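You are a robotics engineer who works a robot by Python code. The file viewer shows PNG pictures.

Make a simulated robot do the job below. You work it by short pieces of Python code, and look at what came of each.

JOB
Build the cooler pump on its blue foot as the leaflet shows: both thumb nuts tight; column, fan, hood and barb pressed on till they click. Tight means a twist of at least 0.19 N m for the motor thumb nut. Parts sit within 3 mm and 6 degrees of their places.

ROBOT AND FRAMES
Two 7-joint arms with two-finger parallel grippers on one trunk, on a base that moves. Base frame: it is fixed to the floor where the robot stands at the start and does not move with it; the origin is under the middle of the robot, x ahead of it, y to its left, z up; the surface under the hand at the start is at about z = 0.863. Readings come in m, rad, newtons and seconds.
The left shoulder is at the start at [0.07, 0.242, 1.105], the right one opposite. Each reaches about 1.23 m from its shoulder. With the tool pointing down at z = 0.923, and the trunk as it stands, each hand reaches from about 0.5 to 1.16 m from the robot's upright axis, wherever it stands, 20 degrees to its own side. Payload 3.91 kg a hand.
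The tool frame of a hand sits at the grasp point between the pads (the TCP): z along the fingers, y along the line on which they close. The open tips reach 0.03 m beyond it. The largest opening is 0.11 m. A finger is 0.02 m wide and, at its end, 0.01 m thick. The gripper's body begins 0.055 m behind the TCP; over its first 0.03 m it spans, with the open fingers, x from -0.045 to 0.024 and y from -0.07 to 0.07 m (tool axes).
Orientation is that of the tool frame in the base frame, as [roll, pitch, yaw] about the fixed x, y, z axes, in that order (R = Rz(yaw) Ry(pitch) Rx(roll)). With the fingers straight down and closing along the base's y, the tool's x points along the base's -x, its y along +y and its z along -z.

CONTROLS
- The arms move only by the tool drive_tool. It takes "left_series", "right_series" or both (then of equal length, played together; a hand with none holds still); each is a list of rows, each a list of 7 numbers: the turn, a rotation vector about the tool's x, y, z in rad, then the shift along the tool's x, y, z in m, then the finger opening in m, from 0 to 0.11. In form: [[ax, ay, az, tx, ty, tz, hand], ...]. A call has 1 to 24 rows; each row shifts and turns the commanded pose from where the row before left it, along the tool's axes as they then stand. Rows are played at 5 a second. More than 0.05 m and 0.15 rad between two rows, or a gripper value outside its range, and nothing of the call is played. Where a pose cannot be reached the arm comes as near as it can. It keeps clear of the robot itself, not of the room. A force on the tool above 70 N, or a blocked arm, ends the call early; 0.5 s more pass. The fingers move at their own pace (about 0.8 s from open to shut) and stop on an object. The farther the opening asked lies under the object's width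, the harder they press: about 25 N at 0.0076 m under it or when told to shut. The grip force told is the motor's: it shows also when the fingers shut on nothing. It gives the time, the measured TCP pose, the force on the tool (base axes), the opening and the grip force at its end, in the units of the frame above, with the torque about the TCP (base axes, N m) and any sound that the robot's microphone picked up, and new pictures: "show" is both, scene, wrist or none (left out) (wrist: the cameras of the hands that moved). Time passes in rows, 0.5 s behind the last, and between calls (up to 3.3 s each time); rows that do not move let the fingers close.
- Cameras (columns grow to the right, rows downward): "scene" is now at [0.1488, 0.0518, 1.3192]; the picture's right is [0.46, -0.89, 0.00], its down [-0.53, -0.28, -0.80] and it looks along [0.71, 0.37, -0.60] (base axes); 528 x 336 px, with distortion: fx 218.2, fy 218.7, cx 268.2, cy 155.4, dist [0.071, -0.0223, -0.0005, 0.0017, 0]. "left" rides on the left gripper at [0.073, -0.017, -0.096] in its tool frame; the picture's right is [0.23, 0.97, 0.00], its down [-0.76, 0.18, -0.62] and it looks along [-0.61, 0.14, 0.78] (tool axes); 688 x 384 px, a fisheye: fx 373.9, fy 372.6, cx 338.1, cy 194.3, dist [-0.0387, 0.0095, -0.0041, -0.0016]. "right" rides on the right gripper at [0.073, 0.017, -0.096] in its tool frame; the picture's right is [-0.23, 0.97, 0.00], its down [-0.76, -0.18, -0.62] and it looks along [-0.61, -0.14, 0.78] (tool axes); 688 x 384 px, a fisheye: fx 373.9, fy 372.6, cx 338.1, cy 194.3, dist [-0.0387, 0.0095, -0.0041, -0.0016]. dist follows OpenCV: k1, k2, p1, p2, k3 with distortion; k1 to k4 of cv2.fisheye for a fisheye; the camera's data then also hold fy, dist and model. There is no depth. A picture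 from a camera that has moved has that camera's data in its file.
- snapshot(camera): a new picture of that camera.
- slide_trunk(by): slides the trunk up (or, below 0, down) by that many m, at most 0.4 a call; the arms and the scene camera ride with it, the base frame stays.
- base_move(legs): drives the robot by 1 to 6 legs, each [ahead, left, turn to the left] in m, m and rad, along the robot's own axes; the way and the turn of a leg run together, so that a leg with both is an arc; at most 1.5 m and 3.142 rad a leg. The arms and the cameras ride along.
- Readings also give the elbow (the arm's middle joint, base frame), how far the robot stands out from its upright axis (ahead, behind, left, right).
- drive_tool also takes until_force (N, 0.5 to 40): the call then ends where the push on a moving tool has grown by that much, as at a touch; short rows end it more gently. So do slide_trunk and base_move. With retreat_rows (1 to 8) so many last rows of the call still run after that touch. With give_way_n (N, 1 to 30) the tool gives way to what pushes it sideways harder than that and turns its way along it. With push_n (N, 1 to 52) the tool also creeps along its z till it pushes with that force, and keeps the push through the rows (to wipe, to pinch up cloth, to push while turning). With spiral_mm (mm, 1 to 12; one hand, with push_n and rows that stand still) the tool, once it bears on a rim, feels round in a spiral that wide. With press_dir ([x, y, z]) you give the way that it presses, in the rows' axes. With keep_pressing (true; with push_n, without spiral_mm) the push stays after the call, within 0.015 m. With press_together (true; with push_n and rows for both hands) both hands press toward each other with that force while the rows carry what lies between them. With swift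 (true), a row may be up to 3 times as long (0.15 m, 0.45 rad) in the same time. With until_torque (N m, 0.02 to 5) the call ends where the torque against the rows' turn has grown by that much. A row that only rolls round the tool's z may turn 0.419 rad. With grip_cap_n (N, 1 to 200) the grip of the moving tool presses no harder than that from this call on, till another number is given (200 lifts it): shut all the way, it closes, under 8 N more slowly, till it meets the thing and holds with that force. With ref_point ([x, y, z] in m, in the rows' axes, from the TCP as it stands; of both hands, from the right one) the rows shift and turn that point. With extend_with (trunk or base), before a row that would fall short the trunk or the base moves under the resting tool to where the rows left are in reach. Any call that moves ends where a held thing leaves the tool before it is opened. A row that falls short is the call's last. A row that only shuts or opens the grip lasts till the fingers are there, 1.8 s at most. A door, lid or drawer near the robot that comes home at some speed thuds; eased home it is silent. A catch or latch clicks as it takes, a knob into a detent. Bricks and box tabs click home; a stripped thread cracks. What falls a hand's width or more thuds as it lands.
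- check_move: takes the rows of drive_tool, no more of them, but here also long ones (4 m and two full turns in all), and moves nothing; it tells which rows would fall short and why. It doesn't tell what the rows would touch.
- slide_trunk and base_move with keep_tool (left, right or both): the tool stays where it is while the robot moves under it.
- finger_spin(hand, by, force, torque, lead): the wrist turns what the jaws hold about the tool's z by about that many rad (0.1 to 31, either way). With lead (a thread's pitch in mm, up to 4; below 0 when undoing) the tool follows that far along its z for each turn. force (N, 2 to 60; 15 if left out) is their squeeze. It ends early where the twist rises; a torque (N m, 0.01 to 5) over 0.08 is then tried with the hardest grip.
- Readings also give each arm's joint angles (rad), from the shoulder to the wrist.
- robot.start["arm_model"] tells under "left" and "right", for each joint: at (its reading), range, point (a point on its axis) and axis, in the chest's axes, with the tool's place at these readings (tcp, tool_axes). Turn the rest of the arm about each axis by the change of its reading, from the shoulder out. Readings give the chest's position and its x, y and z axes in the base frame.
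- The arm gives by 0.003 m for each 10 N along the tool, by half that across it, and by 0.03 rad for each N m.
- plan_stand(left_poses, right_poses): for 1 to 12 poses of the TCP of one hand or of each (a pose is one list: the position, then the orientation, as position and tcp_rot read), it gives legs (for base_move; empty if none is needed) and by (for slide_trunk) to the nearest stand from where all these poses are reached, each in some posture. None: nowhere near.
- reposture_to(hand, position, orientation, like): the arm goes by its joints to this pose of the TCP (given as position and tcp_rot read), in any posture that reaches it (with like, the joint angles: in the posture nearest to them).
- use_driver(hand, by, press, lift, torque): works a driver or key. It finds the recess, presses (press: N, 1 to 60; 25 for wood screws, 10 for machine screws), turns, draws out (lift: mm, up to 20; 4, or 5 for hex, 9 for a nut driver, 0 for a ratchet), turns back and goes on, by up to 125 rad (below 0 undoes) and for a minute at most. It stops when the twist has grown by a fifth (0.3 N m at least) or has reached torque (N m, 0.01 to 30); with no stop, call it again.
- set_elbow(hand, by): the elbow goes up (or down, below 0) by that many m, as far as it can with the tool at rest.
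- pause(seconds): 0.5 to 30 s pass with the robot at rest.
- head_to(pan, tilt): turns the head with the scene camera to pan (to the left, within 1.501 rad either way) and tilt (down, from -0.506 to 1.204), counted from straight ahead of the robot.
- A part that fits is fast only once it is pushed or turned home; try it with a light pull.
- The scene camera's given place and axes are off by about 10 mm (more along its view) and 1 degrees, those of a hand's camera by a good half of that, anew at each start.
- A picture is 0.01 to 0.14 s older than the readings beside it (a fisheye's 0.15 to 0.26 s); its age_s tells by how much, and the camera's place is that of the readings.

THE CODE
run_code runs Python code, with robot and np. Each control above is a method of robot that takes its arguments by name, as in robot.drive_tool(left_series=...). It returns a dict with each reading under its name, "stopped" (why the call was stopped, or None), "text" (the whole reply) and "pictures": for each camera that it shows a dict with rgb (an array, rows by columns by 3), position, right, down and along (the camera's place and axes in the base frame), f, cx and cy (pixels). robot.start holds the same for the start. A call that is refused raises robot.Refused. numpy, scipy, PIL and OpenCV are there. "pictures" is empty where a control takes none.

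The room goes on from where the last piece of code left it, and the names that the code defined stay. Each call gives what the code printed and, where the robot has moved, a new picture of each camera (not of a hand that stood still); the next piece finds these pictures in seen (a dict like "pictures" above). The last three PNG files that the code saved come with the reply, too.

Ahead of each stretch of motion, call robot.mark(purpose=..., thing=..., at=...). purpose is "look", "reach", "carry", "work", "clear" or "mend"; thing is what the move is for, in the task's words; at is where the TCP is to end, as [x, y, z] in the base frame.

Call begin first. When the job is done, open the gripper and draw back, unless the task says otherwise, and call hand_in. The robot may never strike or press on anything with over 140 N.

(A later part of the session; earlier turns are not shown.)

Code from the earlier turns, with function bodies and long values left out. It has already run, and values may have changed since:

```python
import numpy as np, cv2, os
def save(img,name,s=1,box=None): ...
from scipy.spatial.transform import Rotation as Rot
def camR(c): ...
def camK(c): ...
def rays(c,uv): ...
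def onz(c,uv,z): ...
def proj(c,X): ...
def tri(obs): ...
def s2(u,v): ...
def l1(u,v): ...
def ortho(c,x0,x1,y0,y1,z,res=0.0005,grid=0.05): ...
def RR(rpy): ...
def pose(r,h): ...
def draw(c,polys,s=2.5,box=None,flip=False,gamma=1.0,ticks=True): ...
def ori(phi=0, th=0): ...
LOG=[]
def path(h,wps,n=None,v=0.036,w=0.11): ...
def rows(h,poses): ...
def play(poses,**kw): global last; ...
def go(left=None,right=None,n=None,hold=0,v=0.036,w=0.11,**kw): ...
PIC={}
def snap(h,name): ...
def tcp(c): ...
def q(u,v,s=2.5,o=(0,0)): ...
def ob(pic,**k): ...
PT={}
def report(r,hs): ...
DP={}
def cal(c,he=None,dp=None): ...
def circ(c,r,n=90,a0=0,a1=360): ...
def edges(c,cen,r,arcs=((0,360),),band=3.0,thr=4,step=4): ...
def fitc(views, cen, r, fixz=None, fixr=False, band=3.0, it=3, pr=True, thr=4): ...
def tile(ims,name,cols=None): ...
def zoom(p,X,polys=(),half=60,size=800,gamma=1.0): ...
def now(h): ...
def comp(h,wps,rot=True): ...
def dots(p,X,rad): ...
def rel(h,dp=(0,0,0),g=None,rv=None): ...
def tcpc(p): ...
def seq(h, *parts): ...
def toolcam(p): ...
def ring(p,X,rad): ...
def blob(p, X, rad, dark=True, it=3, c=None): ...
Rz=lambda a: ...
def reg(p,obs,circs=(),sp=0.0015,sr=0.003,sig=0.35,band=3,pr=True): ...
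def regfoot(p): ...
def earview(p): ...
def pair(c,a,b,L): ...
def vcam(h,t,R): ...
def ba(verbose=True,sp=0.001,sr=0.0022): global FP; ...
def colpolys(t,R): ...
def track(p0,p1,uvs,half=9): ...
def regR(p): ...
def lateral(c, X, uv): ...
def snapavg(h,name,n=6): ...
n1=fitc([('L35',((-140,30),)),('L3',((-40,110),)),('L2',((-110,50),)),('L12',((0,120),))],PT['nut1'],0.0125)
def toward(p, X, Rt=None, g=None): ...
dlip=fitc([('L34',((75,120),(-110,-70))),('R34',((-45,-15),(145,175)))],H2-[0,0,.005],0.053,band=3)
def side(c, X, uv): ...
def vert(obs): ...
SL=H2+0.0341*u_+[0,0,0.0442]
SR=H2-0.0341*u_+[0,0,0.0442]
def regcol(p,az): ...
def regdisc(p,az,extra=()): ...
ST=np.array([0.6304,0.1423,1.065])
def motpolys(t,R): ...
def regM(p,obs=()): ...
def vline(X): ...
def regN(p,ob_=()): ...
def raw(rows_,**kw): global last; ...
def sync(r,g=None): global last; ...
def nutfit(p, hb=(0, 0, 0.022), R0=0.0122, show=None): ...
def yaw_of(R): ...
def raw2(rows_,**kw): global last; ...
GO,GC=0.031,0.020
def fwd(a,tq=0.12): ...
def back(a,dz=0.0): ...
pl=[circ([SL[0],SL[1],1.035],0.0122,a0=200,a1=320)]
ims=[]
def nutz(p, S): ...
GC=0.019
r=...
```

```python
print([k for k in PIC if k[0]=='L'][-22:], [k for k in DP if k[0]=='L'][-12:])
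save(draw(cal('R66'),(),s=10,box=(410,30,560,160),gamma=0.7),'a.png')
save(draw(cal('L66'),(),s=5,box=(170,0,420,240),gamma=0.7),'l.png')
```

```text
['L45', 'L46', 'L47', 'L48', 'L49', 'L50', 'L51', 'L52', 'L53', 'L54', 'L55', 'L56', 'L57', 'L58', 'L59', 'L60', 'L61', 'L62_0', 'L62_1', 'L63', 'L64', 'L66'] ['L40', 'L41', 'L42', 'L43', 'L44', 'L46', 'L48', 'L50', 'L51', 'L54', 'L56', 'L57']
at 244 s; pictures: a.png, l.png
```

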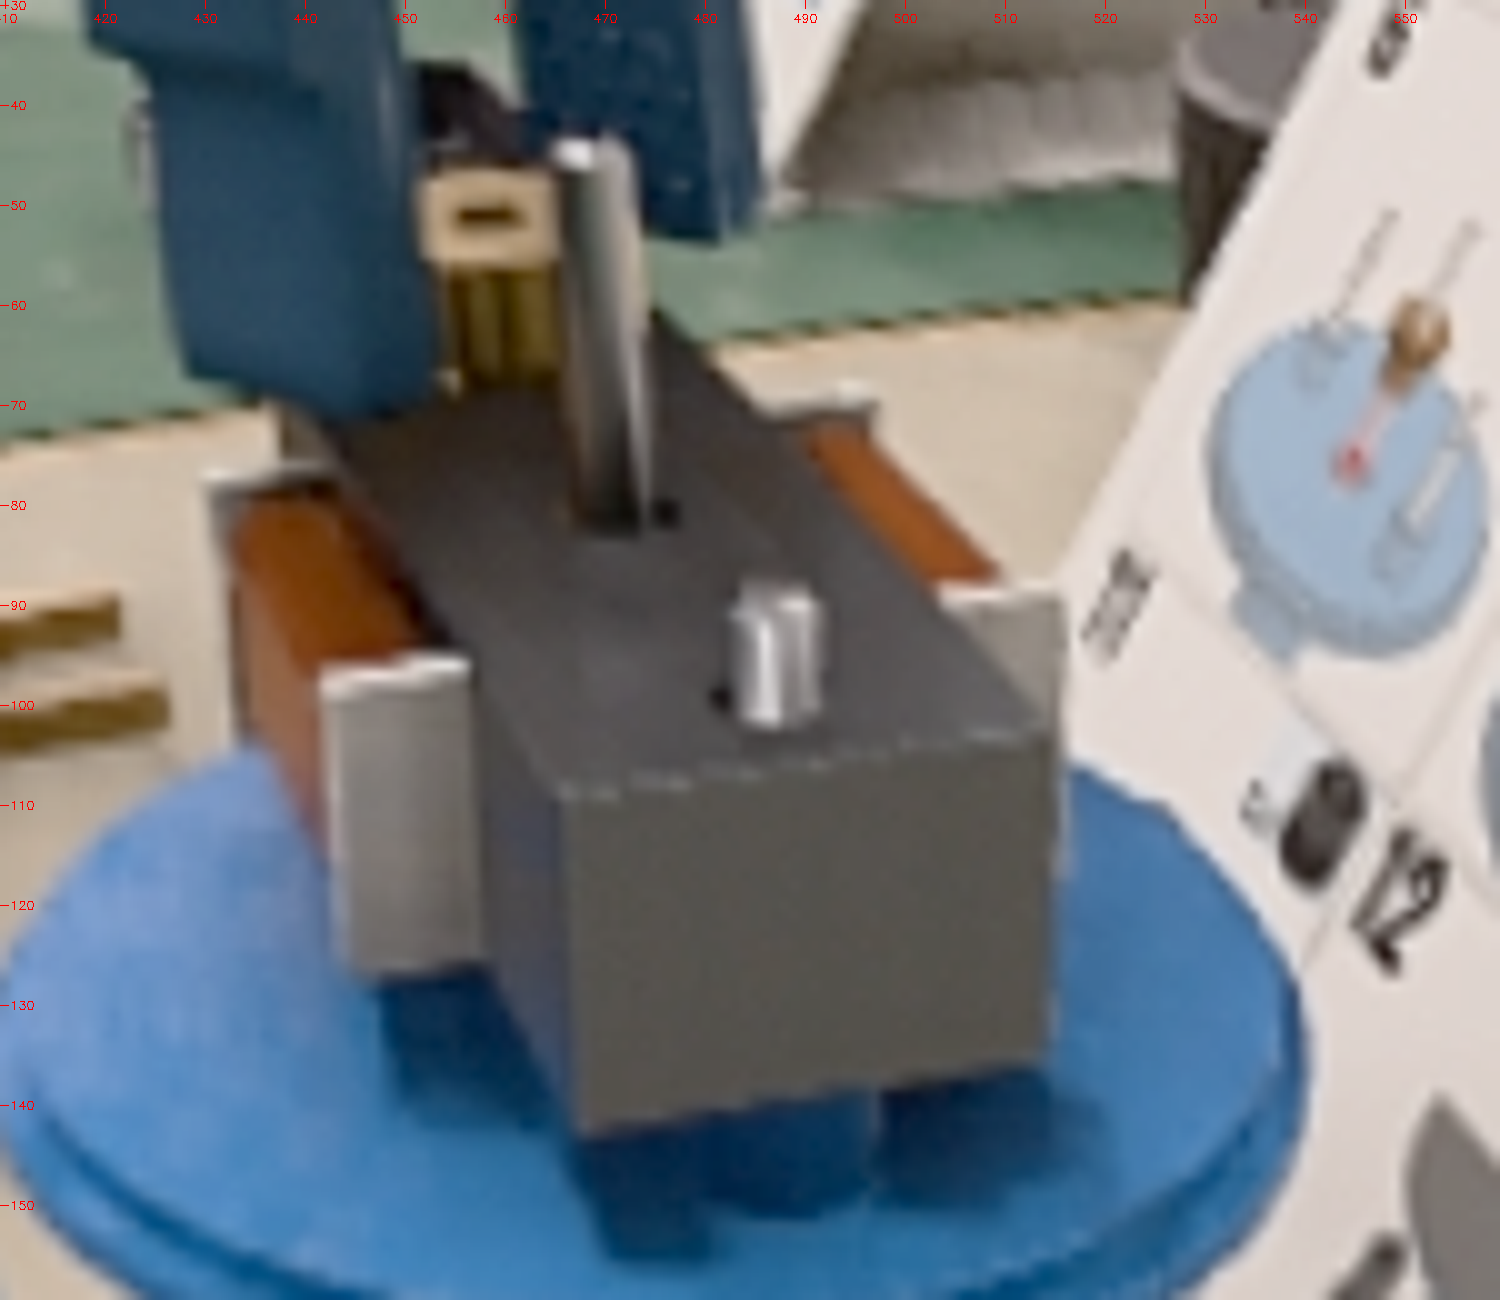

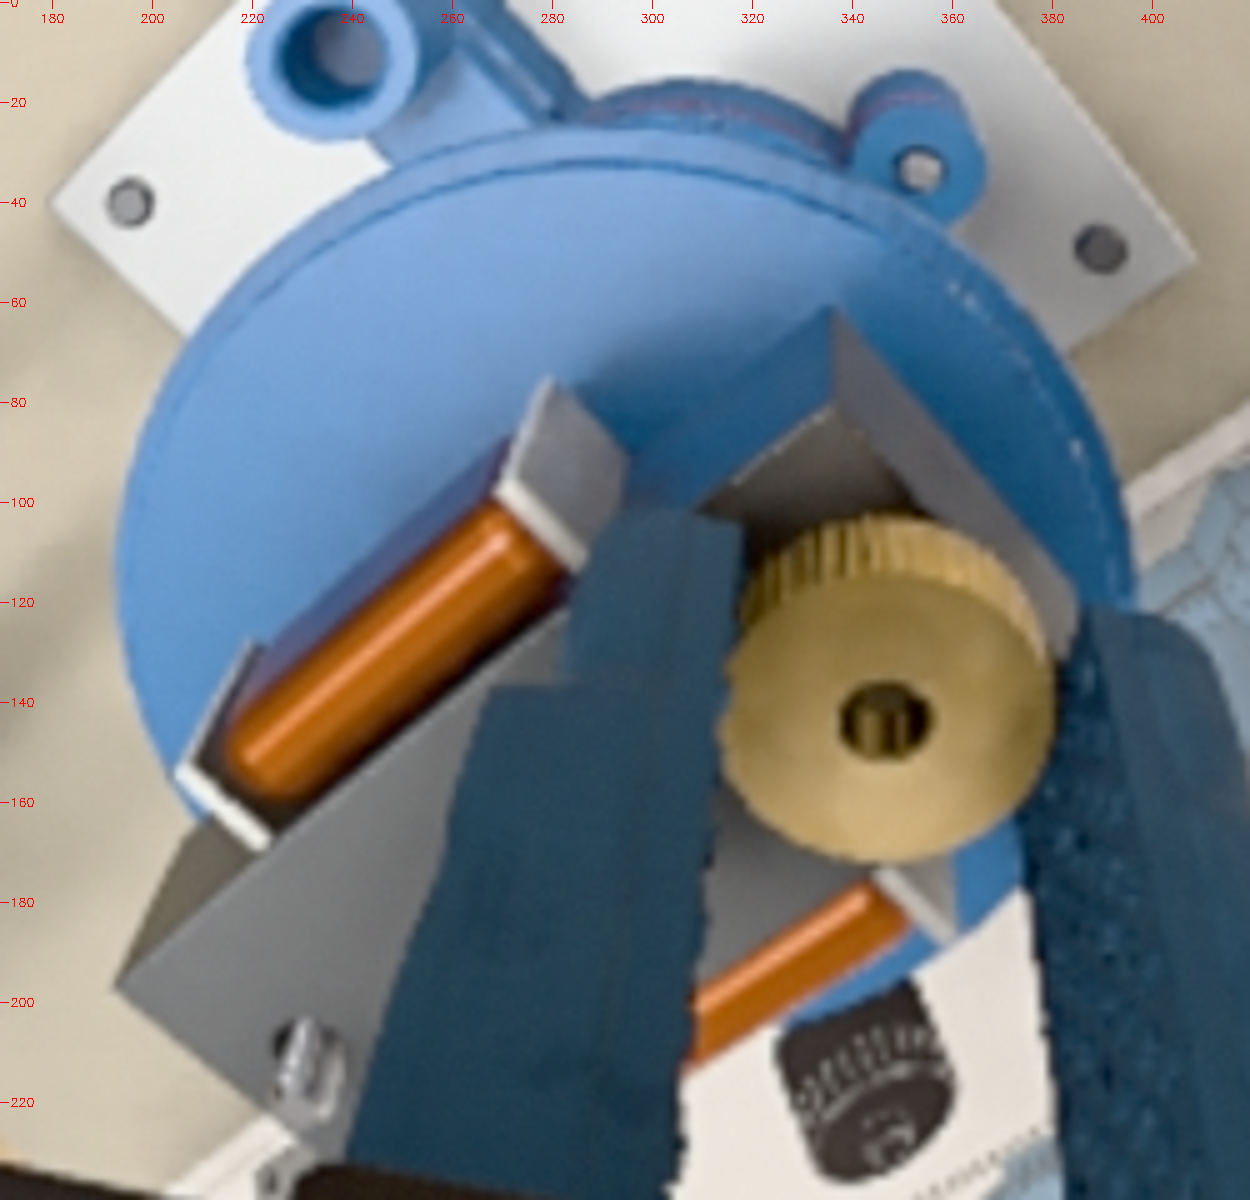

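```python
reg('L66',[(n,blob('L66',PT[n],0.0042)) for n in('pl_FL','pl_NR')],[(dlip[:3],dlip[3],((45,90),(190,215)))],sr=0.003,band=4)
print(tri([(cal('L66'),(192.0,196.5)),(cal('R66'),(465,108.7))]))
print(tri([(cal('L66'),(336.0,80.0)),(cal('R56'),(437.5,63.7))]))
ims=[]
for p in PIC:
    c=cal(p)
    if c['hand']=='scene': continue
    X=np.array(n1[:3])-[0,0,0.005]; d=X-c['position']; 
    if d@c['along']<0.05: continue
    u,v=proj(c,X)
    if 10<u<678 and 10<v<250: print(p,np.round([u,v]),round(np.linalg.norm(d),3),'elev',round(np.degrees(np.arcsin(-d[2]/np.linalg.norm(d)))))
```

```text
reg L66 [ 0.1  1.1 -0.1  5.7 -5.   0.5] [ 0.1 -0.   0.3  0. ] [18] 0.06
(array([0.6073, 0.1018, 1.0365]), [np.float64(0.00023863116097533644), np.float64(0.0002386311609754034)])
(array([0.6176, 0.1875, 1.0369]), [np.float64(0.0008376396436608157), np.float64(0.0008376396436605358)])
L2 [227.  13.] 0.397 elev 71
L3 [371.  15.] 0.281 elev 79
L12 [622.  36.] 0.41 elev 47
L13 [636.  43.] 0.393 elev 45
L14 [643.  47.] 0.387 elev 43
R22 [134. 213.] 0.464 elev 48
R23 [ 18. 191.] 0.352 elev 29
R24 [ 15. 186.] 0.352 elev 28
R25 [ 16. 187.] 0.35 elev 28
R26 [ 15. 184.] 0.35 elev 28
R28 [351. 128.] 0.57 elev 28
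R29 [351. 128.] 0.57 elev 28
R30 [350. 128.] 0.571 elev 28
R31 [351. 128.] 0.571 elev 28
L32 [650.  20.] 0.378 elev 43
R32 [351. 128.] 0.571 elev 28
L33 [661.  27.] 0.367 elev 42
R33 [350. 127.] 0.571 elev 28
R34 [351. 128.] 0.571 elev 28
L35 [88. 56.] 0.201 elev 50
L36 [62. 81.] 0.178 elev 45
R37 [350. 128.] 0.571 elev 28
R38 [351. 128.] 0.571 elev 28
R38b [351. 128.] 0.571 elev 28
R39 [351. 128.] 0.571 elev 28
R40 [351. 128.] 0.571 elev 28
R41 [350. 128.] 0.571 elev 28
R42 [350. 127.] 0.571 elev 28
R43 [351. 128.] 0.571 elev 28
L44 [208. 224.] 0.199 elev 43
R44 [351. 128.] 0.569 elev 28
L45 [217. 248.] 0.185 elev 40
R46 [351. 128.] 0.571 elev 28
R47 [350. 128.] 0.571 elev 28
R48 [351. 128.] 0.57 elev 28
R50 [350. 128.] 0.571 elev 28
R51 [351. 128.] 0.571 elev 28
L52 [648.  16.] 0.382 elev 44
R52 [350. 128.] 0.571 elev 28
L53 [648.  17.] 0.382 elev 44
L54 [284. 166.] 0.177 elev 55
R54 [351. 128.] 0.569 elev 28
L55 [290. 193.] 0.158 elev 51
R56 [351. 128.] 0.571 elev 28
R57 [350. 128.] 0.571 elev 28
L58 [130. 157.] 0.405 elev 46
R58 [351. 128.] 0.571 elev 28
L59 [130. 157.] 0.405 elev 46
R59 [351. 128.] 0.571 elev 28
R60 [351. 128.] 0.571 elev 28
R61 [351. 128.] 0.571 elev 28
R62_0 [352. 129.] 0.572 elev 28
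R62_1 [351. 128.] 0.571 elev 28
R62 [350. 128.] 0.571 elev 28
R63 [350. 128.] 0.571 elev 28
L63 [83. 65.] 0.387 elev 48
L64 [111. 128.] 0.401 elev 47
R65 [351. 128.] 0.571 elev 28
R66 [351. 128.] 0.571 elev 28
at 244 s; pictures: none, as the robot has not moved
```

```python
print(n1, PT['nut1'], PT['barb'])
for p in('L54','L55'): print(p,tcpc(p)[0],yaw_of(tcpc(p)[1]),PIC[p]['cmd'][0],PIC[p]['w'])
N=np.array(n1[:3])
ply=[circ(N,0.0122),circ(N-[0,0,0.0125],0.0122)]
tile([zoom(p,N,ply,half=h,size=600,gamma=0.8) for p,h in(('L54',70),('L44',60),('L36',60),('R23',18))],'a.png')
for l in LOG[-20:]: print(l[1]['time_s'],l[1]['left_position'],round(yaw_of(l[0]['left'][1])),l[1]['left_width'],l[1]['left_joint angles'][-1])
```

```text
[0.5377 0.404  0.8845 0.0123] [0.5377 0.404  0.8845] [0.5249 0.3735 0.9214]
L54 [0.5351 0.4453 0.9317] -54.42127292759504 [0.5331 0.4436 0.9345] 0.0395
L55 [0.5328 0.4402 0.9094] -55.435970249195826 [0.5312 0.4409 0.9121] 0.0238
141.7 [0.6321, 0.1421, 1.053] -6 0.0876 1.026
142.6 [0.6318, 0.1426, 1.0514] -6 0.1001 1.026
147.2 [0.5341, 0.4437, 0.9321] -55 0.0395 -0.148
149.0 [0.5322, 0.4417, 0.9098] -55 0.0238 -0.152
153.6 [0.6331, 0.1757, 1.0873] -55 0.0238 0.141
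155.6 [0.6353, 0.1742, 1.0768] -55 0.0238 0.147
157.8 [0.6312, 0.1764, 1.0769] 162 0.0236 -2.279
160.9 [0.6341, 0.1758, 1.0743] -51 0.0308 0.15
192.5 [0.6337, 0.1752, 1.075] -53 0.0375 0.04
194.4 [0.6346, 0.1763, 1.0746] -166 0.0237 -1.784
198.0 [0.6337, 0.1769, 1.0755] 95 0.0306 2.604
201.1 [0.6333, 0.1764, 1.0759] -166 0.0241 -1.714
205.1 [0.6339, 0.1772, 1.0747] 95 0.0309 2.595
208.4 [0.634, 0.1768, 1.075] -139 0.0238 -1.25
215.0 [0.6353, 0.1763, 1.0759] -171 0.0236 -1.852
219.0 [0.6348, 0.176, 1.0764] 171 0.0239 -2.143
223.5 [0.6331, 0.1772, 1.0722] 95 0.0309 2.62
225.5 [0.6336, 0.1769, 1.0724] 33 0.0237 1.637
227.9 [0.6336, 0.1768, 1.0732] -96 0.0241 -0.52
244.0 [0.6349, 0.1756, 1.0732] -58 0.0384 0.028
at 244 s; pictures: none, as the robot has not moved
```

View /workdir/runs/start0/a.png

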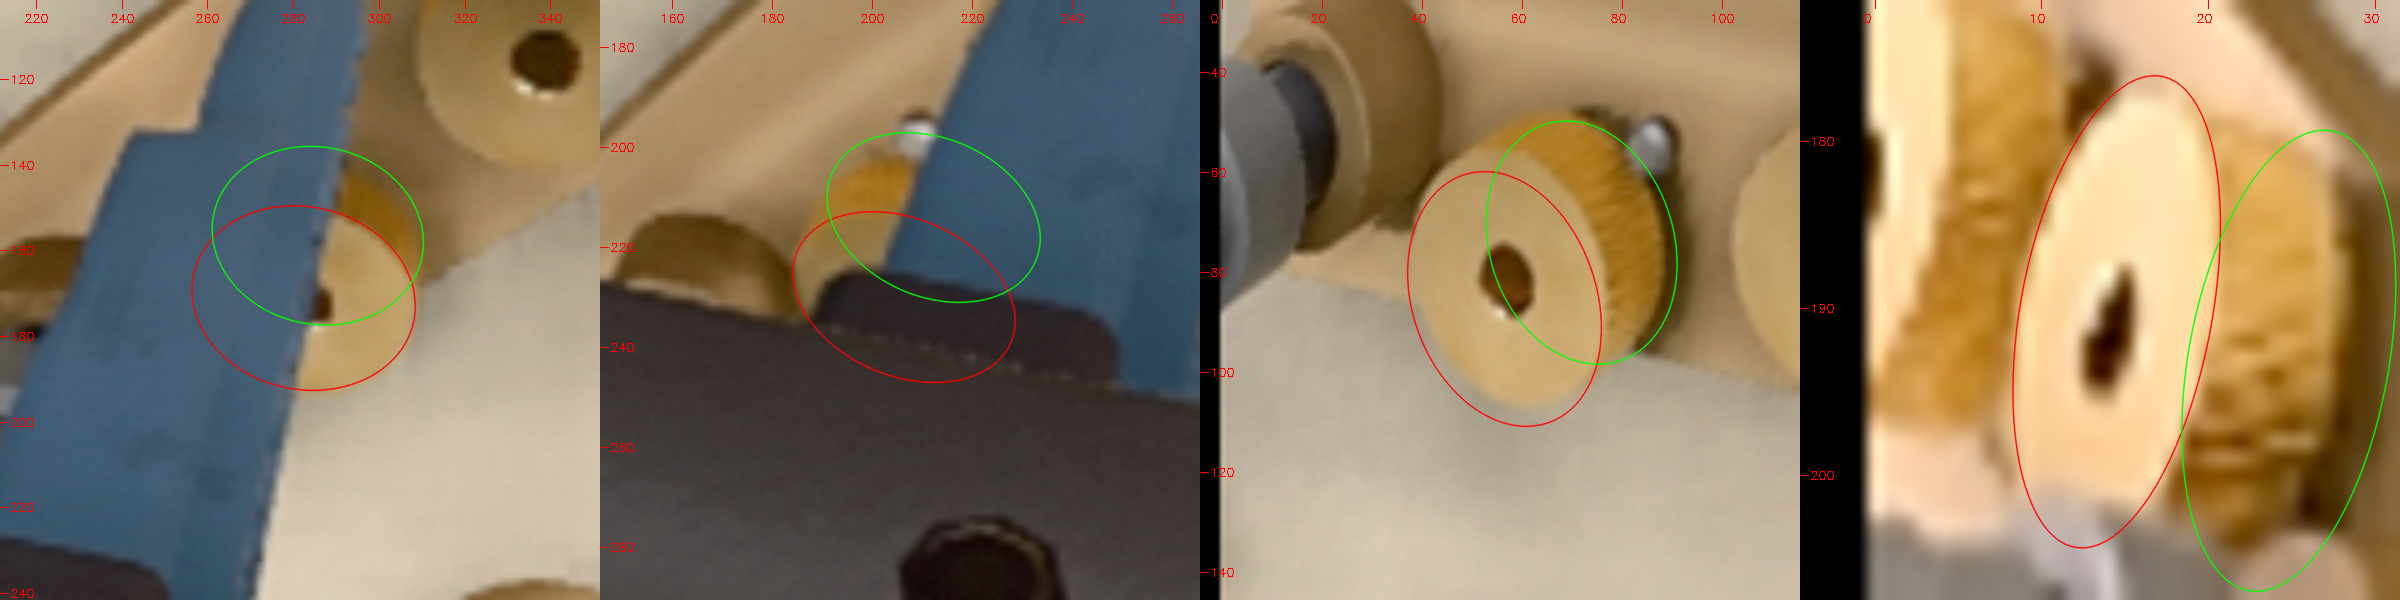

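```python
robot.mark(purpose='reach',thing='second thumb nut',at=[0.5377,0.404,0.9085])
W=comp('left',[((0.635,0.177,1.105),ori(-55,0),0.037),((0.60,0.27,1.10),ori(-5,0),0.037),((0.545,0.39,1.04),ori(55,0),0.037),((0.5377,0.404,0.985),ori(85,0),0.037),((0.5377,0.404,0.945),ori(90,0),0.037),((0.5377,0.404,0.931),ori(90,0),0.037)])
ps=path('left',W,24,0.036,0.14)
for p,R,g in ps: print(np.round(p,3),round(yaw_of(R)))
rw=np.array(rows('left',ps)); print(np.linalg.norm(rw[:,:3],axis=1).max(),np.linalg.norm(rw[:,3:6],axis=1).max())
print(robot.check_move(left_series=rw.tolist())['text'])
```

```text
[0.636 0.176 1.081] -58
[0.637 0.178 1.103] -56
[0.636 0.184 1.105] -49
[0.633 0.195 1.104] -42
[0.628 0.208 1.104] -34
[0.622 0.224 1.103] -27
[0.615 0.241 1.102] -20
[0.608 0.257 1.101] -12
[0.602 0.272 1.1  ] -5
[0.595 0.288 1.097] 3
[0.588 0.305 1.093] 10
[0.58  0.323 1.086] 17
[0.572 0.34  1.079] 25
[0.564 0.357 1.07 ] 32
[0.557 0.372 1.06 ] 39
[0.551 0.383 1.051] 47
[0.547 0.391 1.041] 54
[0.545 0.396 1.031] 62
[0.542 0.401 1.019] 69
[0.541 0.404 1.006] 76
[0.54  0.406 0.988] 84
[0.54  0.406 0.958] 88
[0.54  0.406 0.937] 90
[0.54  0.406 0.931] 90
0.12856280666354325 0.029942608485314628
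every row is in reach
at 244 s; pictures: scene
```

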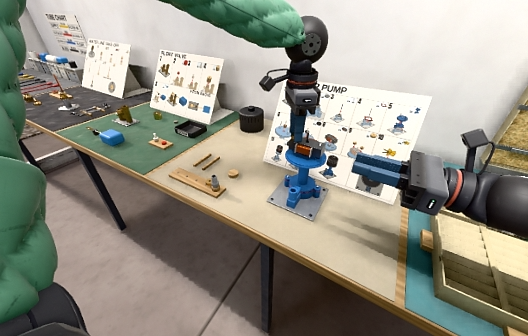

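```python
r=play({'left':ps})
snap('left','L67')
t,R=tcp(PIC['L67']); print(t,yaw_of(R),R[:,2])
x=fitc(['L67'],N,0.0122,band=8,fixr=True); x=fitc(['L67'],x[:3],0.0122,band=2)
print(np.round((x[:3]-t)*1e3,1))
save(zoom('L67',x[:3],[circ(x[:3],x[3])],half=90),'a.png')
```

```text
left p [0.5368 0.4052 0.931 ] dp(mm) [-3.  -0.5  0.3] dR(mrad) [ 0. -6.  6.] F [0.2, -0.1, 0.1] T [0.0, -0.01, 0.01] w 0.0384 g 0.2 elb [0.2046, 0.6959, 1.3694]
[0.5378 0.4058 0.9306] 90.13074999645742 [ 0.0053  0.0011 -1.    ]
['L67'] [536.57 404.95 884.5   12.2 ] n [84] med 0.32
['L67'] [536.49 404.7  884.5   12.53] n [86] med 0.09
[ -1.4  -1.1 -46.1]
at 250 s; pictures: scene, right, left, a.png
```

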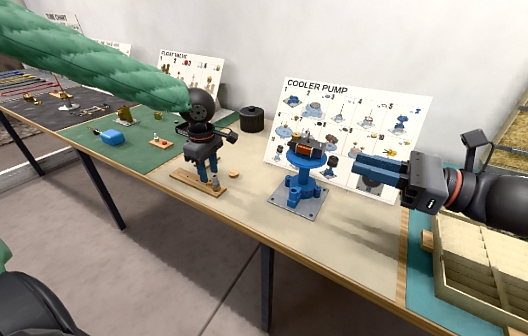

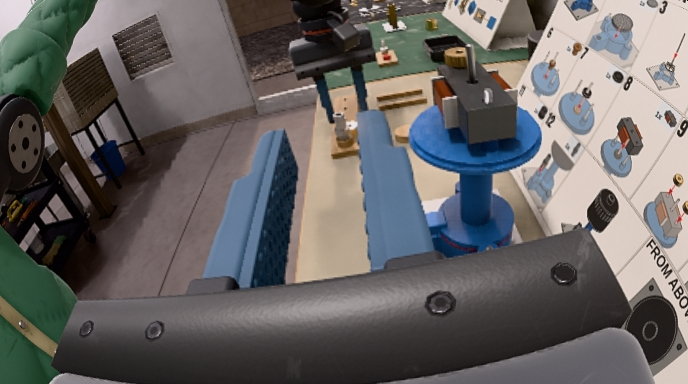

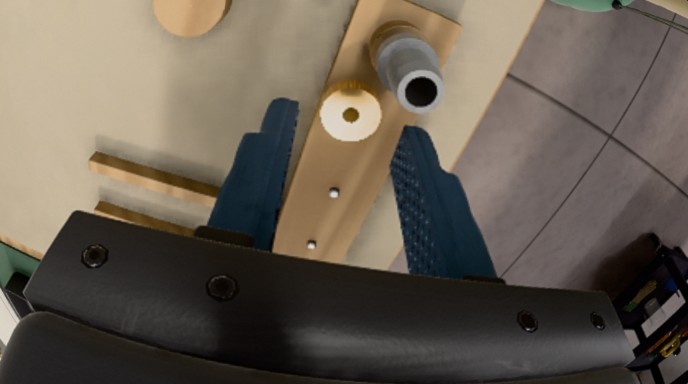

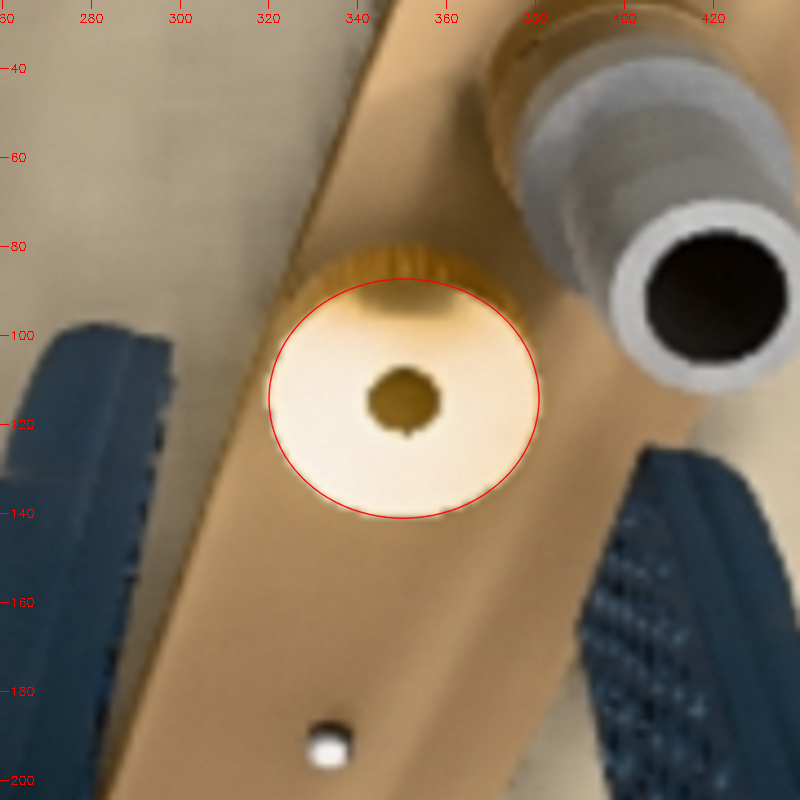

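```python
Rt=ori(90,0)
r=play(seq('left',('m',[rel('left',(-0.0014,-0.0011,-0.0226),0.036,rv=Rot.from_matrix(Rt@R.T).as_rotvec()*0.7)],4),('g',0.012)))
snap('left','L68'); X=nutfit('L68',(0,0,0.0235))
t,R=tcp(PIC['L68']); x=fitc([('L68',((10,200),))],[X[0],X[1],0.8845],0.0122,band=3); print(R.T@(x[:3]-t),t,R[:,2])
save(zoom('L68',x[:3],[circ(x[:3],x[3])],half=70),'a.png')
```

```text
left p [0.5352 0.4051 0.9079] dp(mm) [-3.2  0.5 -0.2] dR(mrad) [-3. -2.  7.] F [0.1, -0.3, 0.1] T [-0.01, 0.01, -0.04] w 0.0238 g 24.6 elb [0.2173, 0.6975, 1.3638]
L68 nut in tool [ 0.76 -0.35 21.53] world [0.5353 0.4031 0.8864]
['L68'] [534.98 404.24 884.5   12.4 ] n [42] med 0.06
[-0.0003 -0.      0.0235] [0.535  0.4039 0.908 ] [-0.0011 -0.0021 -1.    ]
at 252 s; pictures: scene, left, a.png
```

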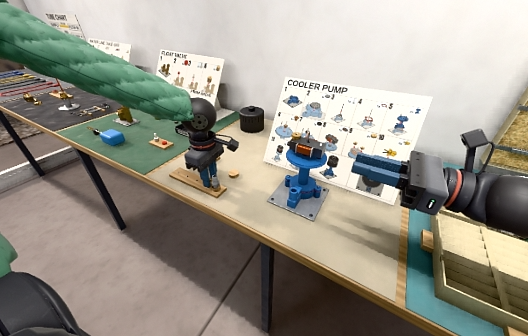

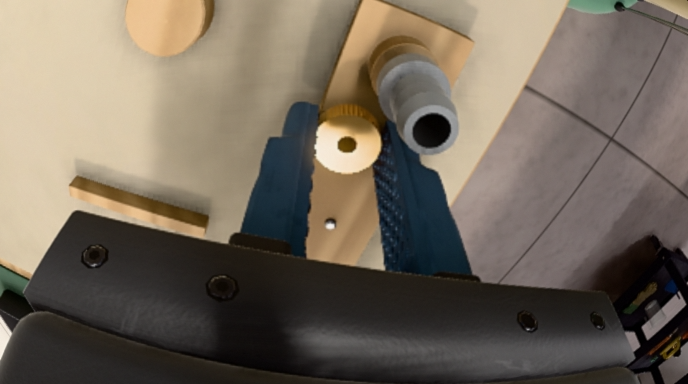

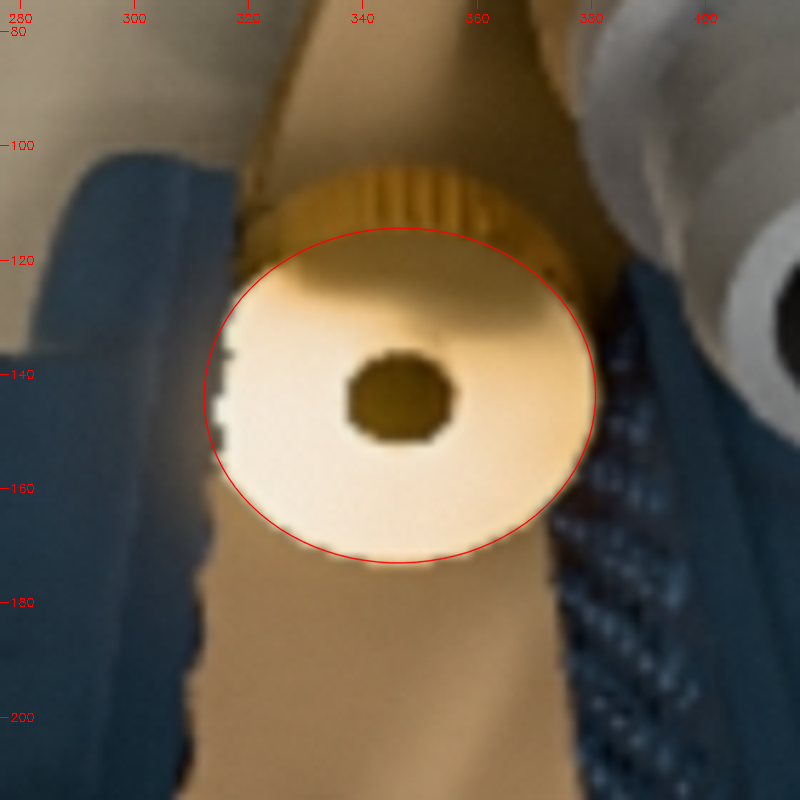

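```python
HB=np.array([0.0,0.0,0.0232])
robot.mark(purpose='carry',thing='second thumb nut',at=[float(SR[0]),float(SR[1]),1.0765])
W=comp('left',[((0.536,0.404,0.975),ori(90,0),None),((0.555,0.31,1.08),ori(90,0),None),((0.605,0.14,1.122),ori(92,0),None),((SR[0],SR[1],1.112),ori(92,0),None),((SR[0],SR[1],1.100),ori(92,0),None),((SR[0],SR[1],1.086),ori(92,0),None)])
r=play(seq('left',('m',W[:-1],16),('m',W[-1:],4)))
snap('left','L69'); snap('right','R69'); regR('R69')
t,R=tcp(PIC['L69']); X=t+R@HB; print(t,R[:,2],X-SR)
ply=[circ(X,0.0122),circ(SR,0.0025),circ(dlip[:3],dlip[3])]
tile([draw(cal('L69'),ply,s=2.0,gamma=0.8),zoom('R69',SR+[0,0,0.008],ply,half=36,size=760,gamma=0.7)],'a.png')
```

```text
left p [0.63   0.11   1.0861] dp(mm) [-0.1  1.  -0.1] dR(mrad) [ 1. -4.  1.] F [0.7, -0.2, 0.3] T [0.0, 0.0, -0.02] w 0.0238 g 25.1 elb [0.3894, 0.5272, 1.4412]
regR R69 6 [ 0.1 -1.9 -0.1  0.7  0.4 -0.9] 0.26
[0.6292 0.1116 1.0867] [ 0.0001  0.0034 -1.    ] [0.0026 0.0033 0.0197]
at 257 s; pictures: scene, right, left
```

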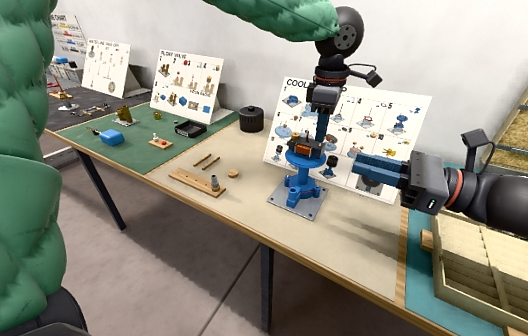

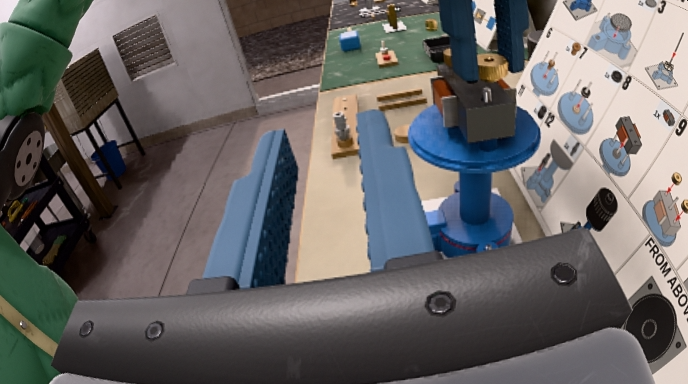

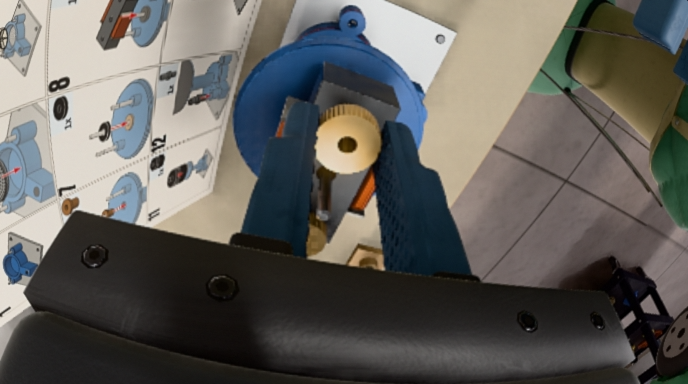

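View /workdir/runs/start0/a.png

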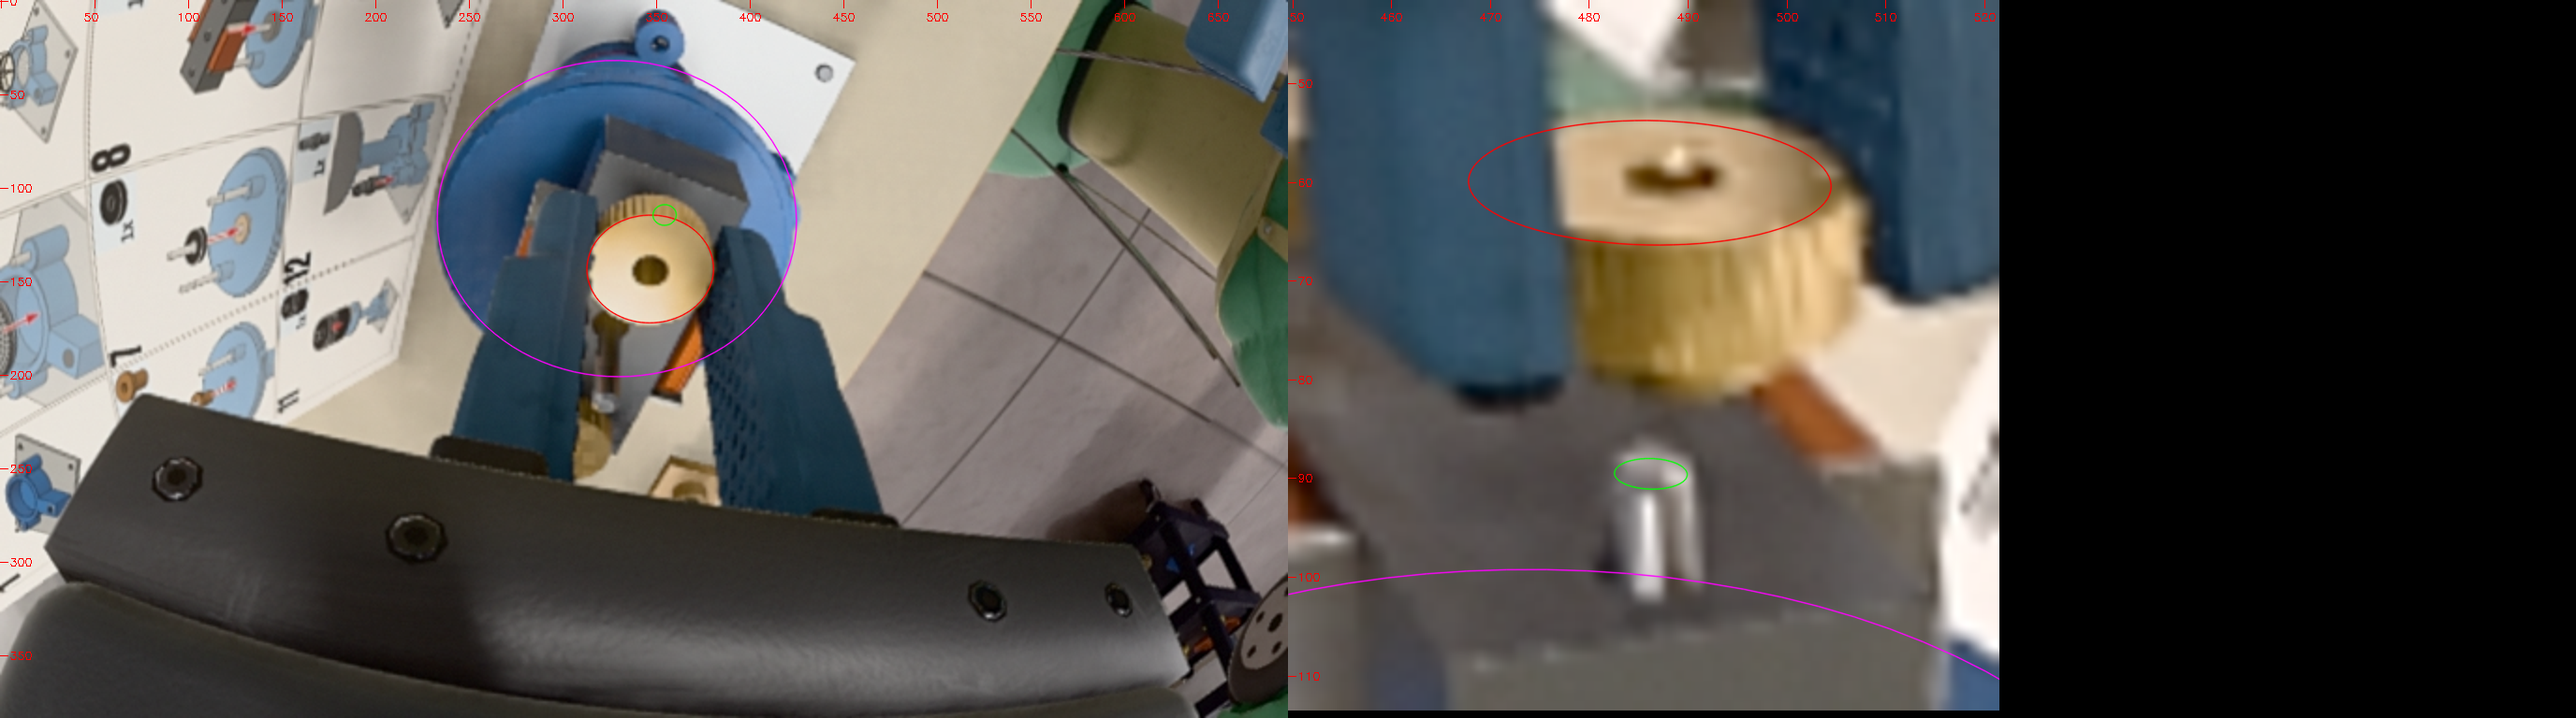

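```python
MC=np.array([0.6073,0.1018,1.0365])
def regS(p,extra=()):
    reg(p,[('pl_NR',blob(p,PT['pl_NR'],0.0042))]+list(extra),[(dlip[:3],dlip[3],((-45,45),(168,190)))],sr=0.003,band=4)
regS('L69')
t,R=tcpc('L69'); X=t+R@HB; print(t,R[:,2],X-SR)
Xt,e=tri([(cal('L69'),proj(cal('L69'),X)),(cal('R69'),(488.4,59.2))]); print(Xt-SR,e)
ply=[circ(X,0.0122),circ(ST,0.003),circ(dlip[:3],dlip[3]),[MC]]
save(draw(cal('L69'),ply,s=5,box=(220,0,470,250),gamma=0.8),'l.png')
```

```text
reg L69 [-0.1 -2.5  0.1 -3.2 -2.3  2. ] [-0.1 -0.2] [26] 0.17
[0.6292 0.1087 1.0866] [ 0.0024  0.0002 -1.    ] [0.0026 0.0003 0.0196]
[ 0.0027 -0.0004  0.0212] [np.float64(0.00020539587076335688), np.float64(0.0002053958707632938)]
at 257 s; pictures: l.png
```

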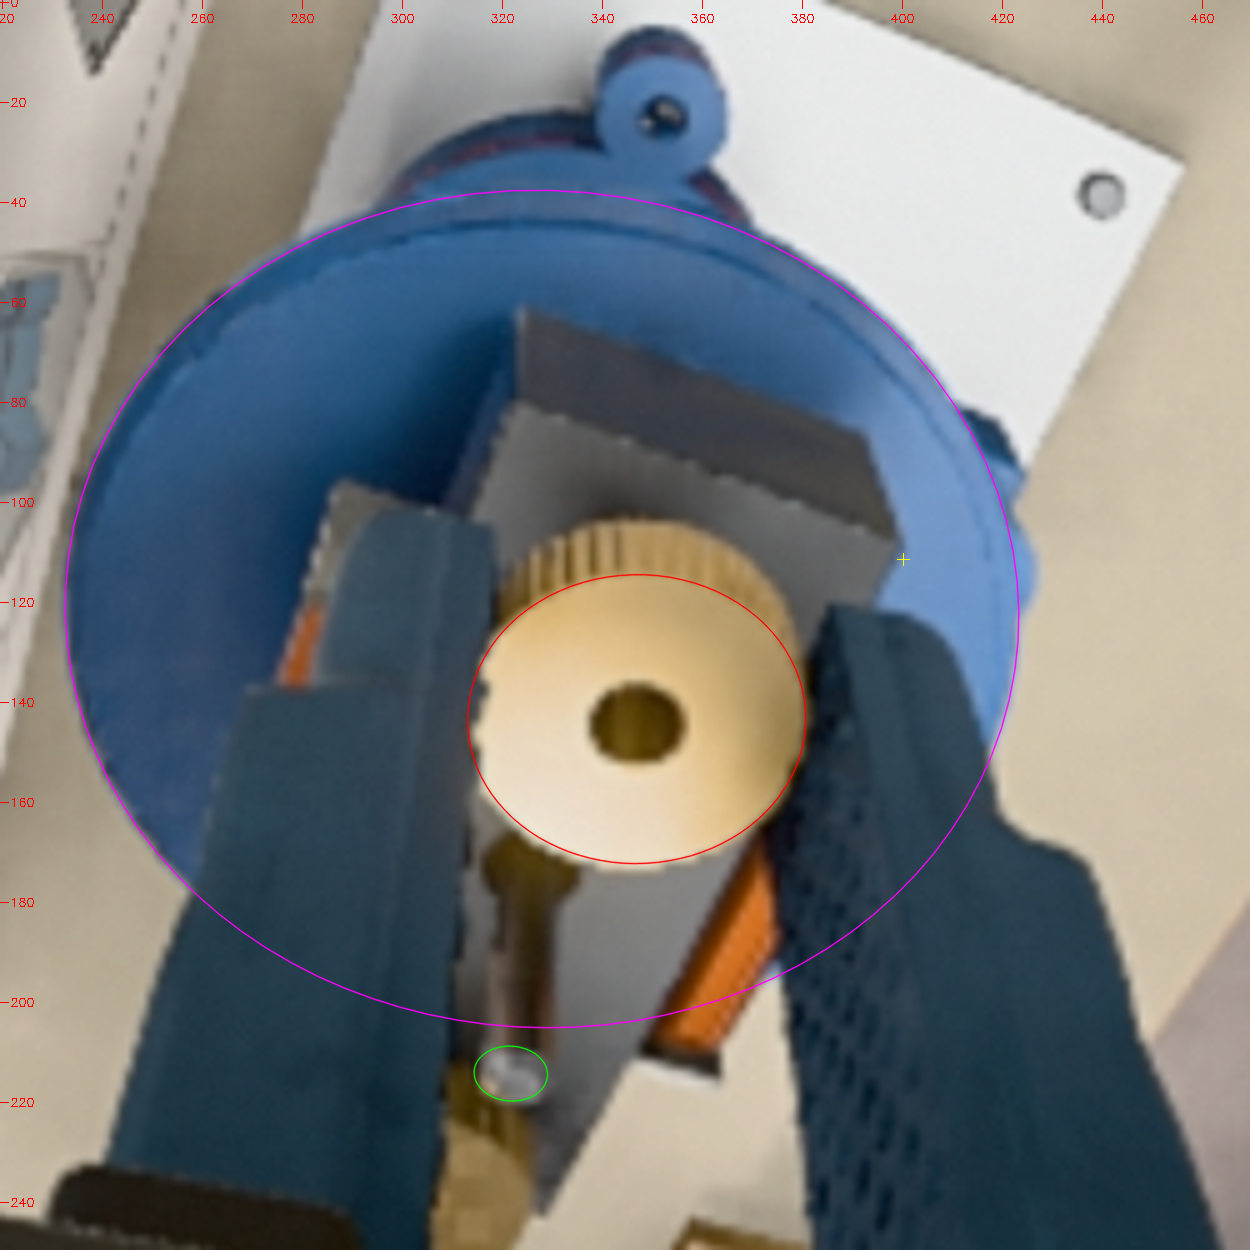

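```python
r=play(seq('left',('m',[rel('left',(-0.00265,0,-0.004))],3),('m',[rel('left',(-0.00265,0,-0.0145))],6)),until_force=4)
snap('left','L70'); snap('right','R70'); regR('R70'); regS('L70')
t,R=tcpc('L70'); X=t+R@HB; print(t,R[:,2],X-SR,X)
ply=[circ(X,0.0122),[X],circ(SR,0.0025)]
tile([draw(cal('L70'),ply,s=3,box=(220,0,470,250),gamma=0.8),zoom('R70',SR+[0,0,0.005],ply,half=36,size=750,gamma=0.7)],'a.png')
```

```text
left p [0.6272 0.1096 1.0781] dp(mm) [-0.2  0.6  6.4] dR(mrad) [ 1. -4.  3.] F [-0.7, -0.8, -0.2] T [-0.04, 0.01, 0.02] w 0.0235 g 24.7 elb [0.3899, 0.5263, 1.4386]
   stopped: stopped in row 7 (left hand): the force on the tool changed by as much as was asked; the commanded pose now lies on the row's line, as far along as the tool got {'stopped in row 7 (left hand)': "the force on the tool changed by as much as was asked; the commanded pose now lies on the row's line, as far along as the tool got"}
regR R70 6 [ 0.2 -2.2 -0.3  0.7  0.5 -1.1] 0.51
reg L70 [-0.5 -0.7 -0.3 -0.9 -4.3  2.3] [-0.2 -0.2] [25] 0.12
[0.6264 0.1093 1.0783] [ 0.0025  0.0021 -1.    ] [-0.0001  0.001   0.0113] [0.6265 0.1094 1.0551]
at 259 s; pictures: scene, left, a.png
```

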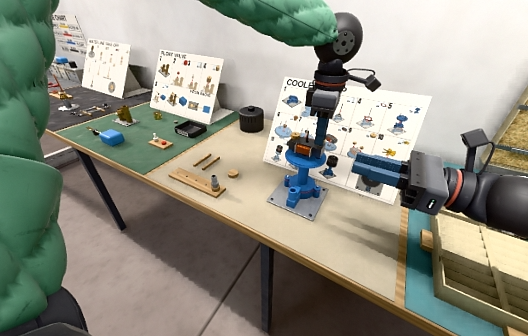

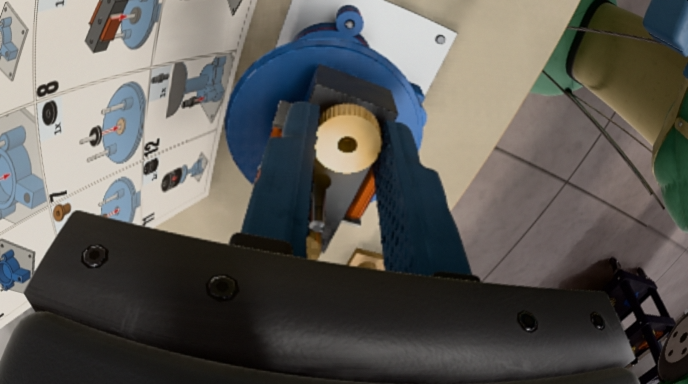

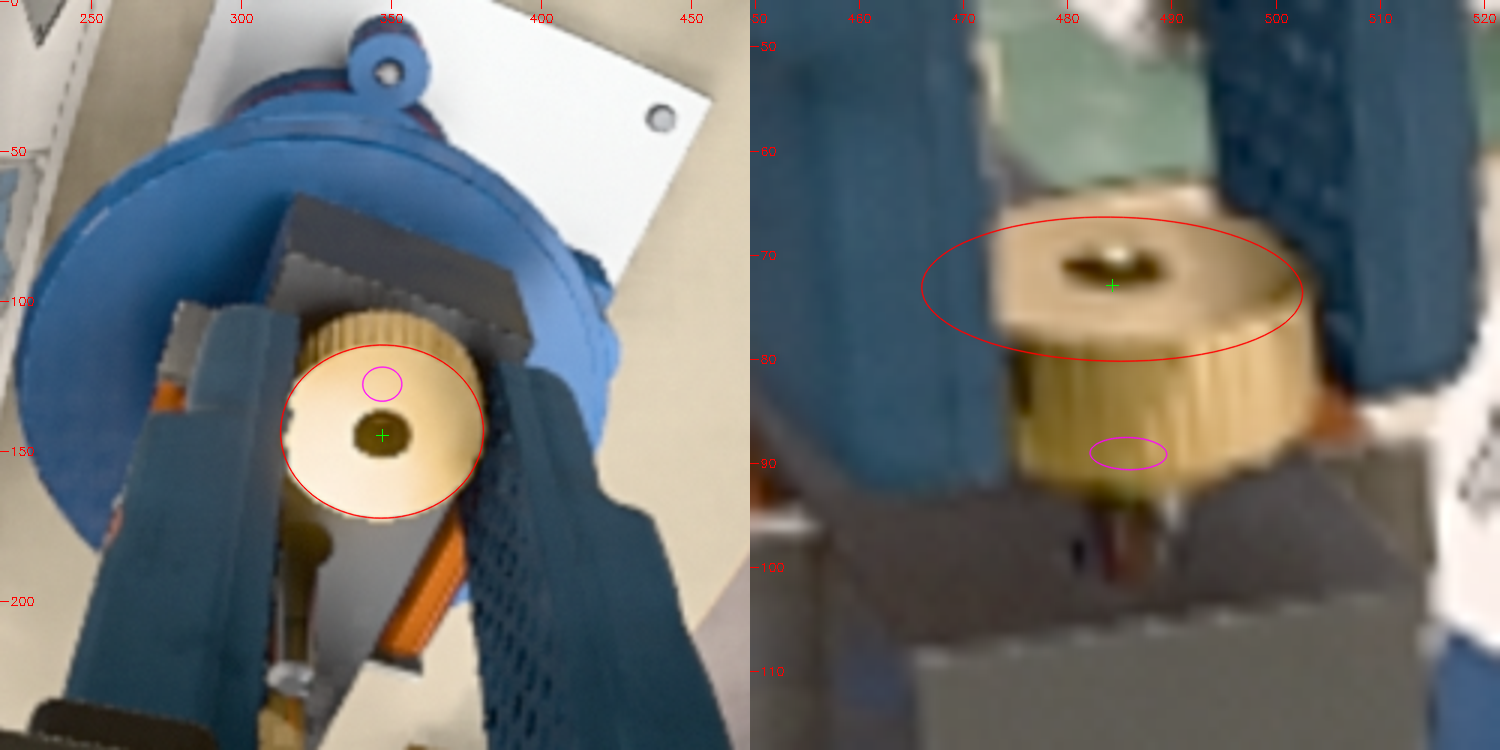

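```python
Xt,e=tri([(cal('L70'),proj(cal('L70'),X)),(cal('R70'),(484.4,71.2))]); print(Xt,Xt-SR,e,R.T@(Xt-t))
# cross-check the stud's place against the motor's corners / first nut
for p in ('L58','L59','L63','L64'): 
    print(p,tcp(PIC[p])[0],yaw_of(tcp(PIC[p])[1]))
reg('L64',[],[(dlip[:3],dlip[3],((75,120),(235,270)))],sr=0.003,band=5)
reg('L59',[],[(dlip[:3],dlip[3],((65,120),(225,260)))],sr=0.003,band=5)
ply=[circ(SR,0.0025),circ(ST,0.003),circ(dlip[:3],dlip[3]),[MC],circ([SR[0],SR[1],1.0367],0.0025),circ([SL[0],SL[1],1.0525],0.003)]
tile([draw(cal('L59'),ply,s=5,box=(290,0,570,200),gamma=0.8),draw(cal('L66'),ply,s=4,box=(170,0,420,250),gamma=0.8)],'a.png')
```

```text
[0.6266 0.1088 1.0564] [-0.      0.0004  0.0126] [np.float64(0.00020208058882558927), np.float64(0.00020208058882572179)] [ 0.0006 -0.0001  0.0218]
L58 [0.6314 0.1765 1.0777] 162.40204889186657
L59 [0.6314 0.1765 1.0777] 162.40204889186657
L63 [0.6348 0.1756 1.076 ] -171.28758121214713
L64 [0.6341 0.1755 1.0775] 171.38670593538998
reg L64 [-0.8  0.2  0.7  0.1  1.  -0.2] [] [7] 0.33
reg L59 [ 4.3 -0.5 -1.  -0.4 -1.8  0.4] [] [8] 0.04
at 259 s; pictures: none, as the robot has not moved
```

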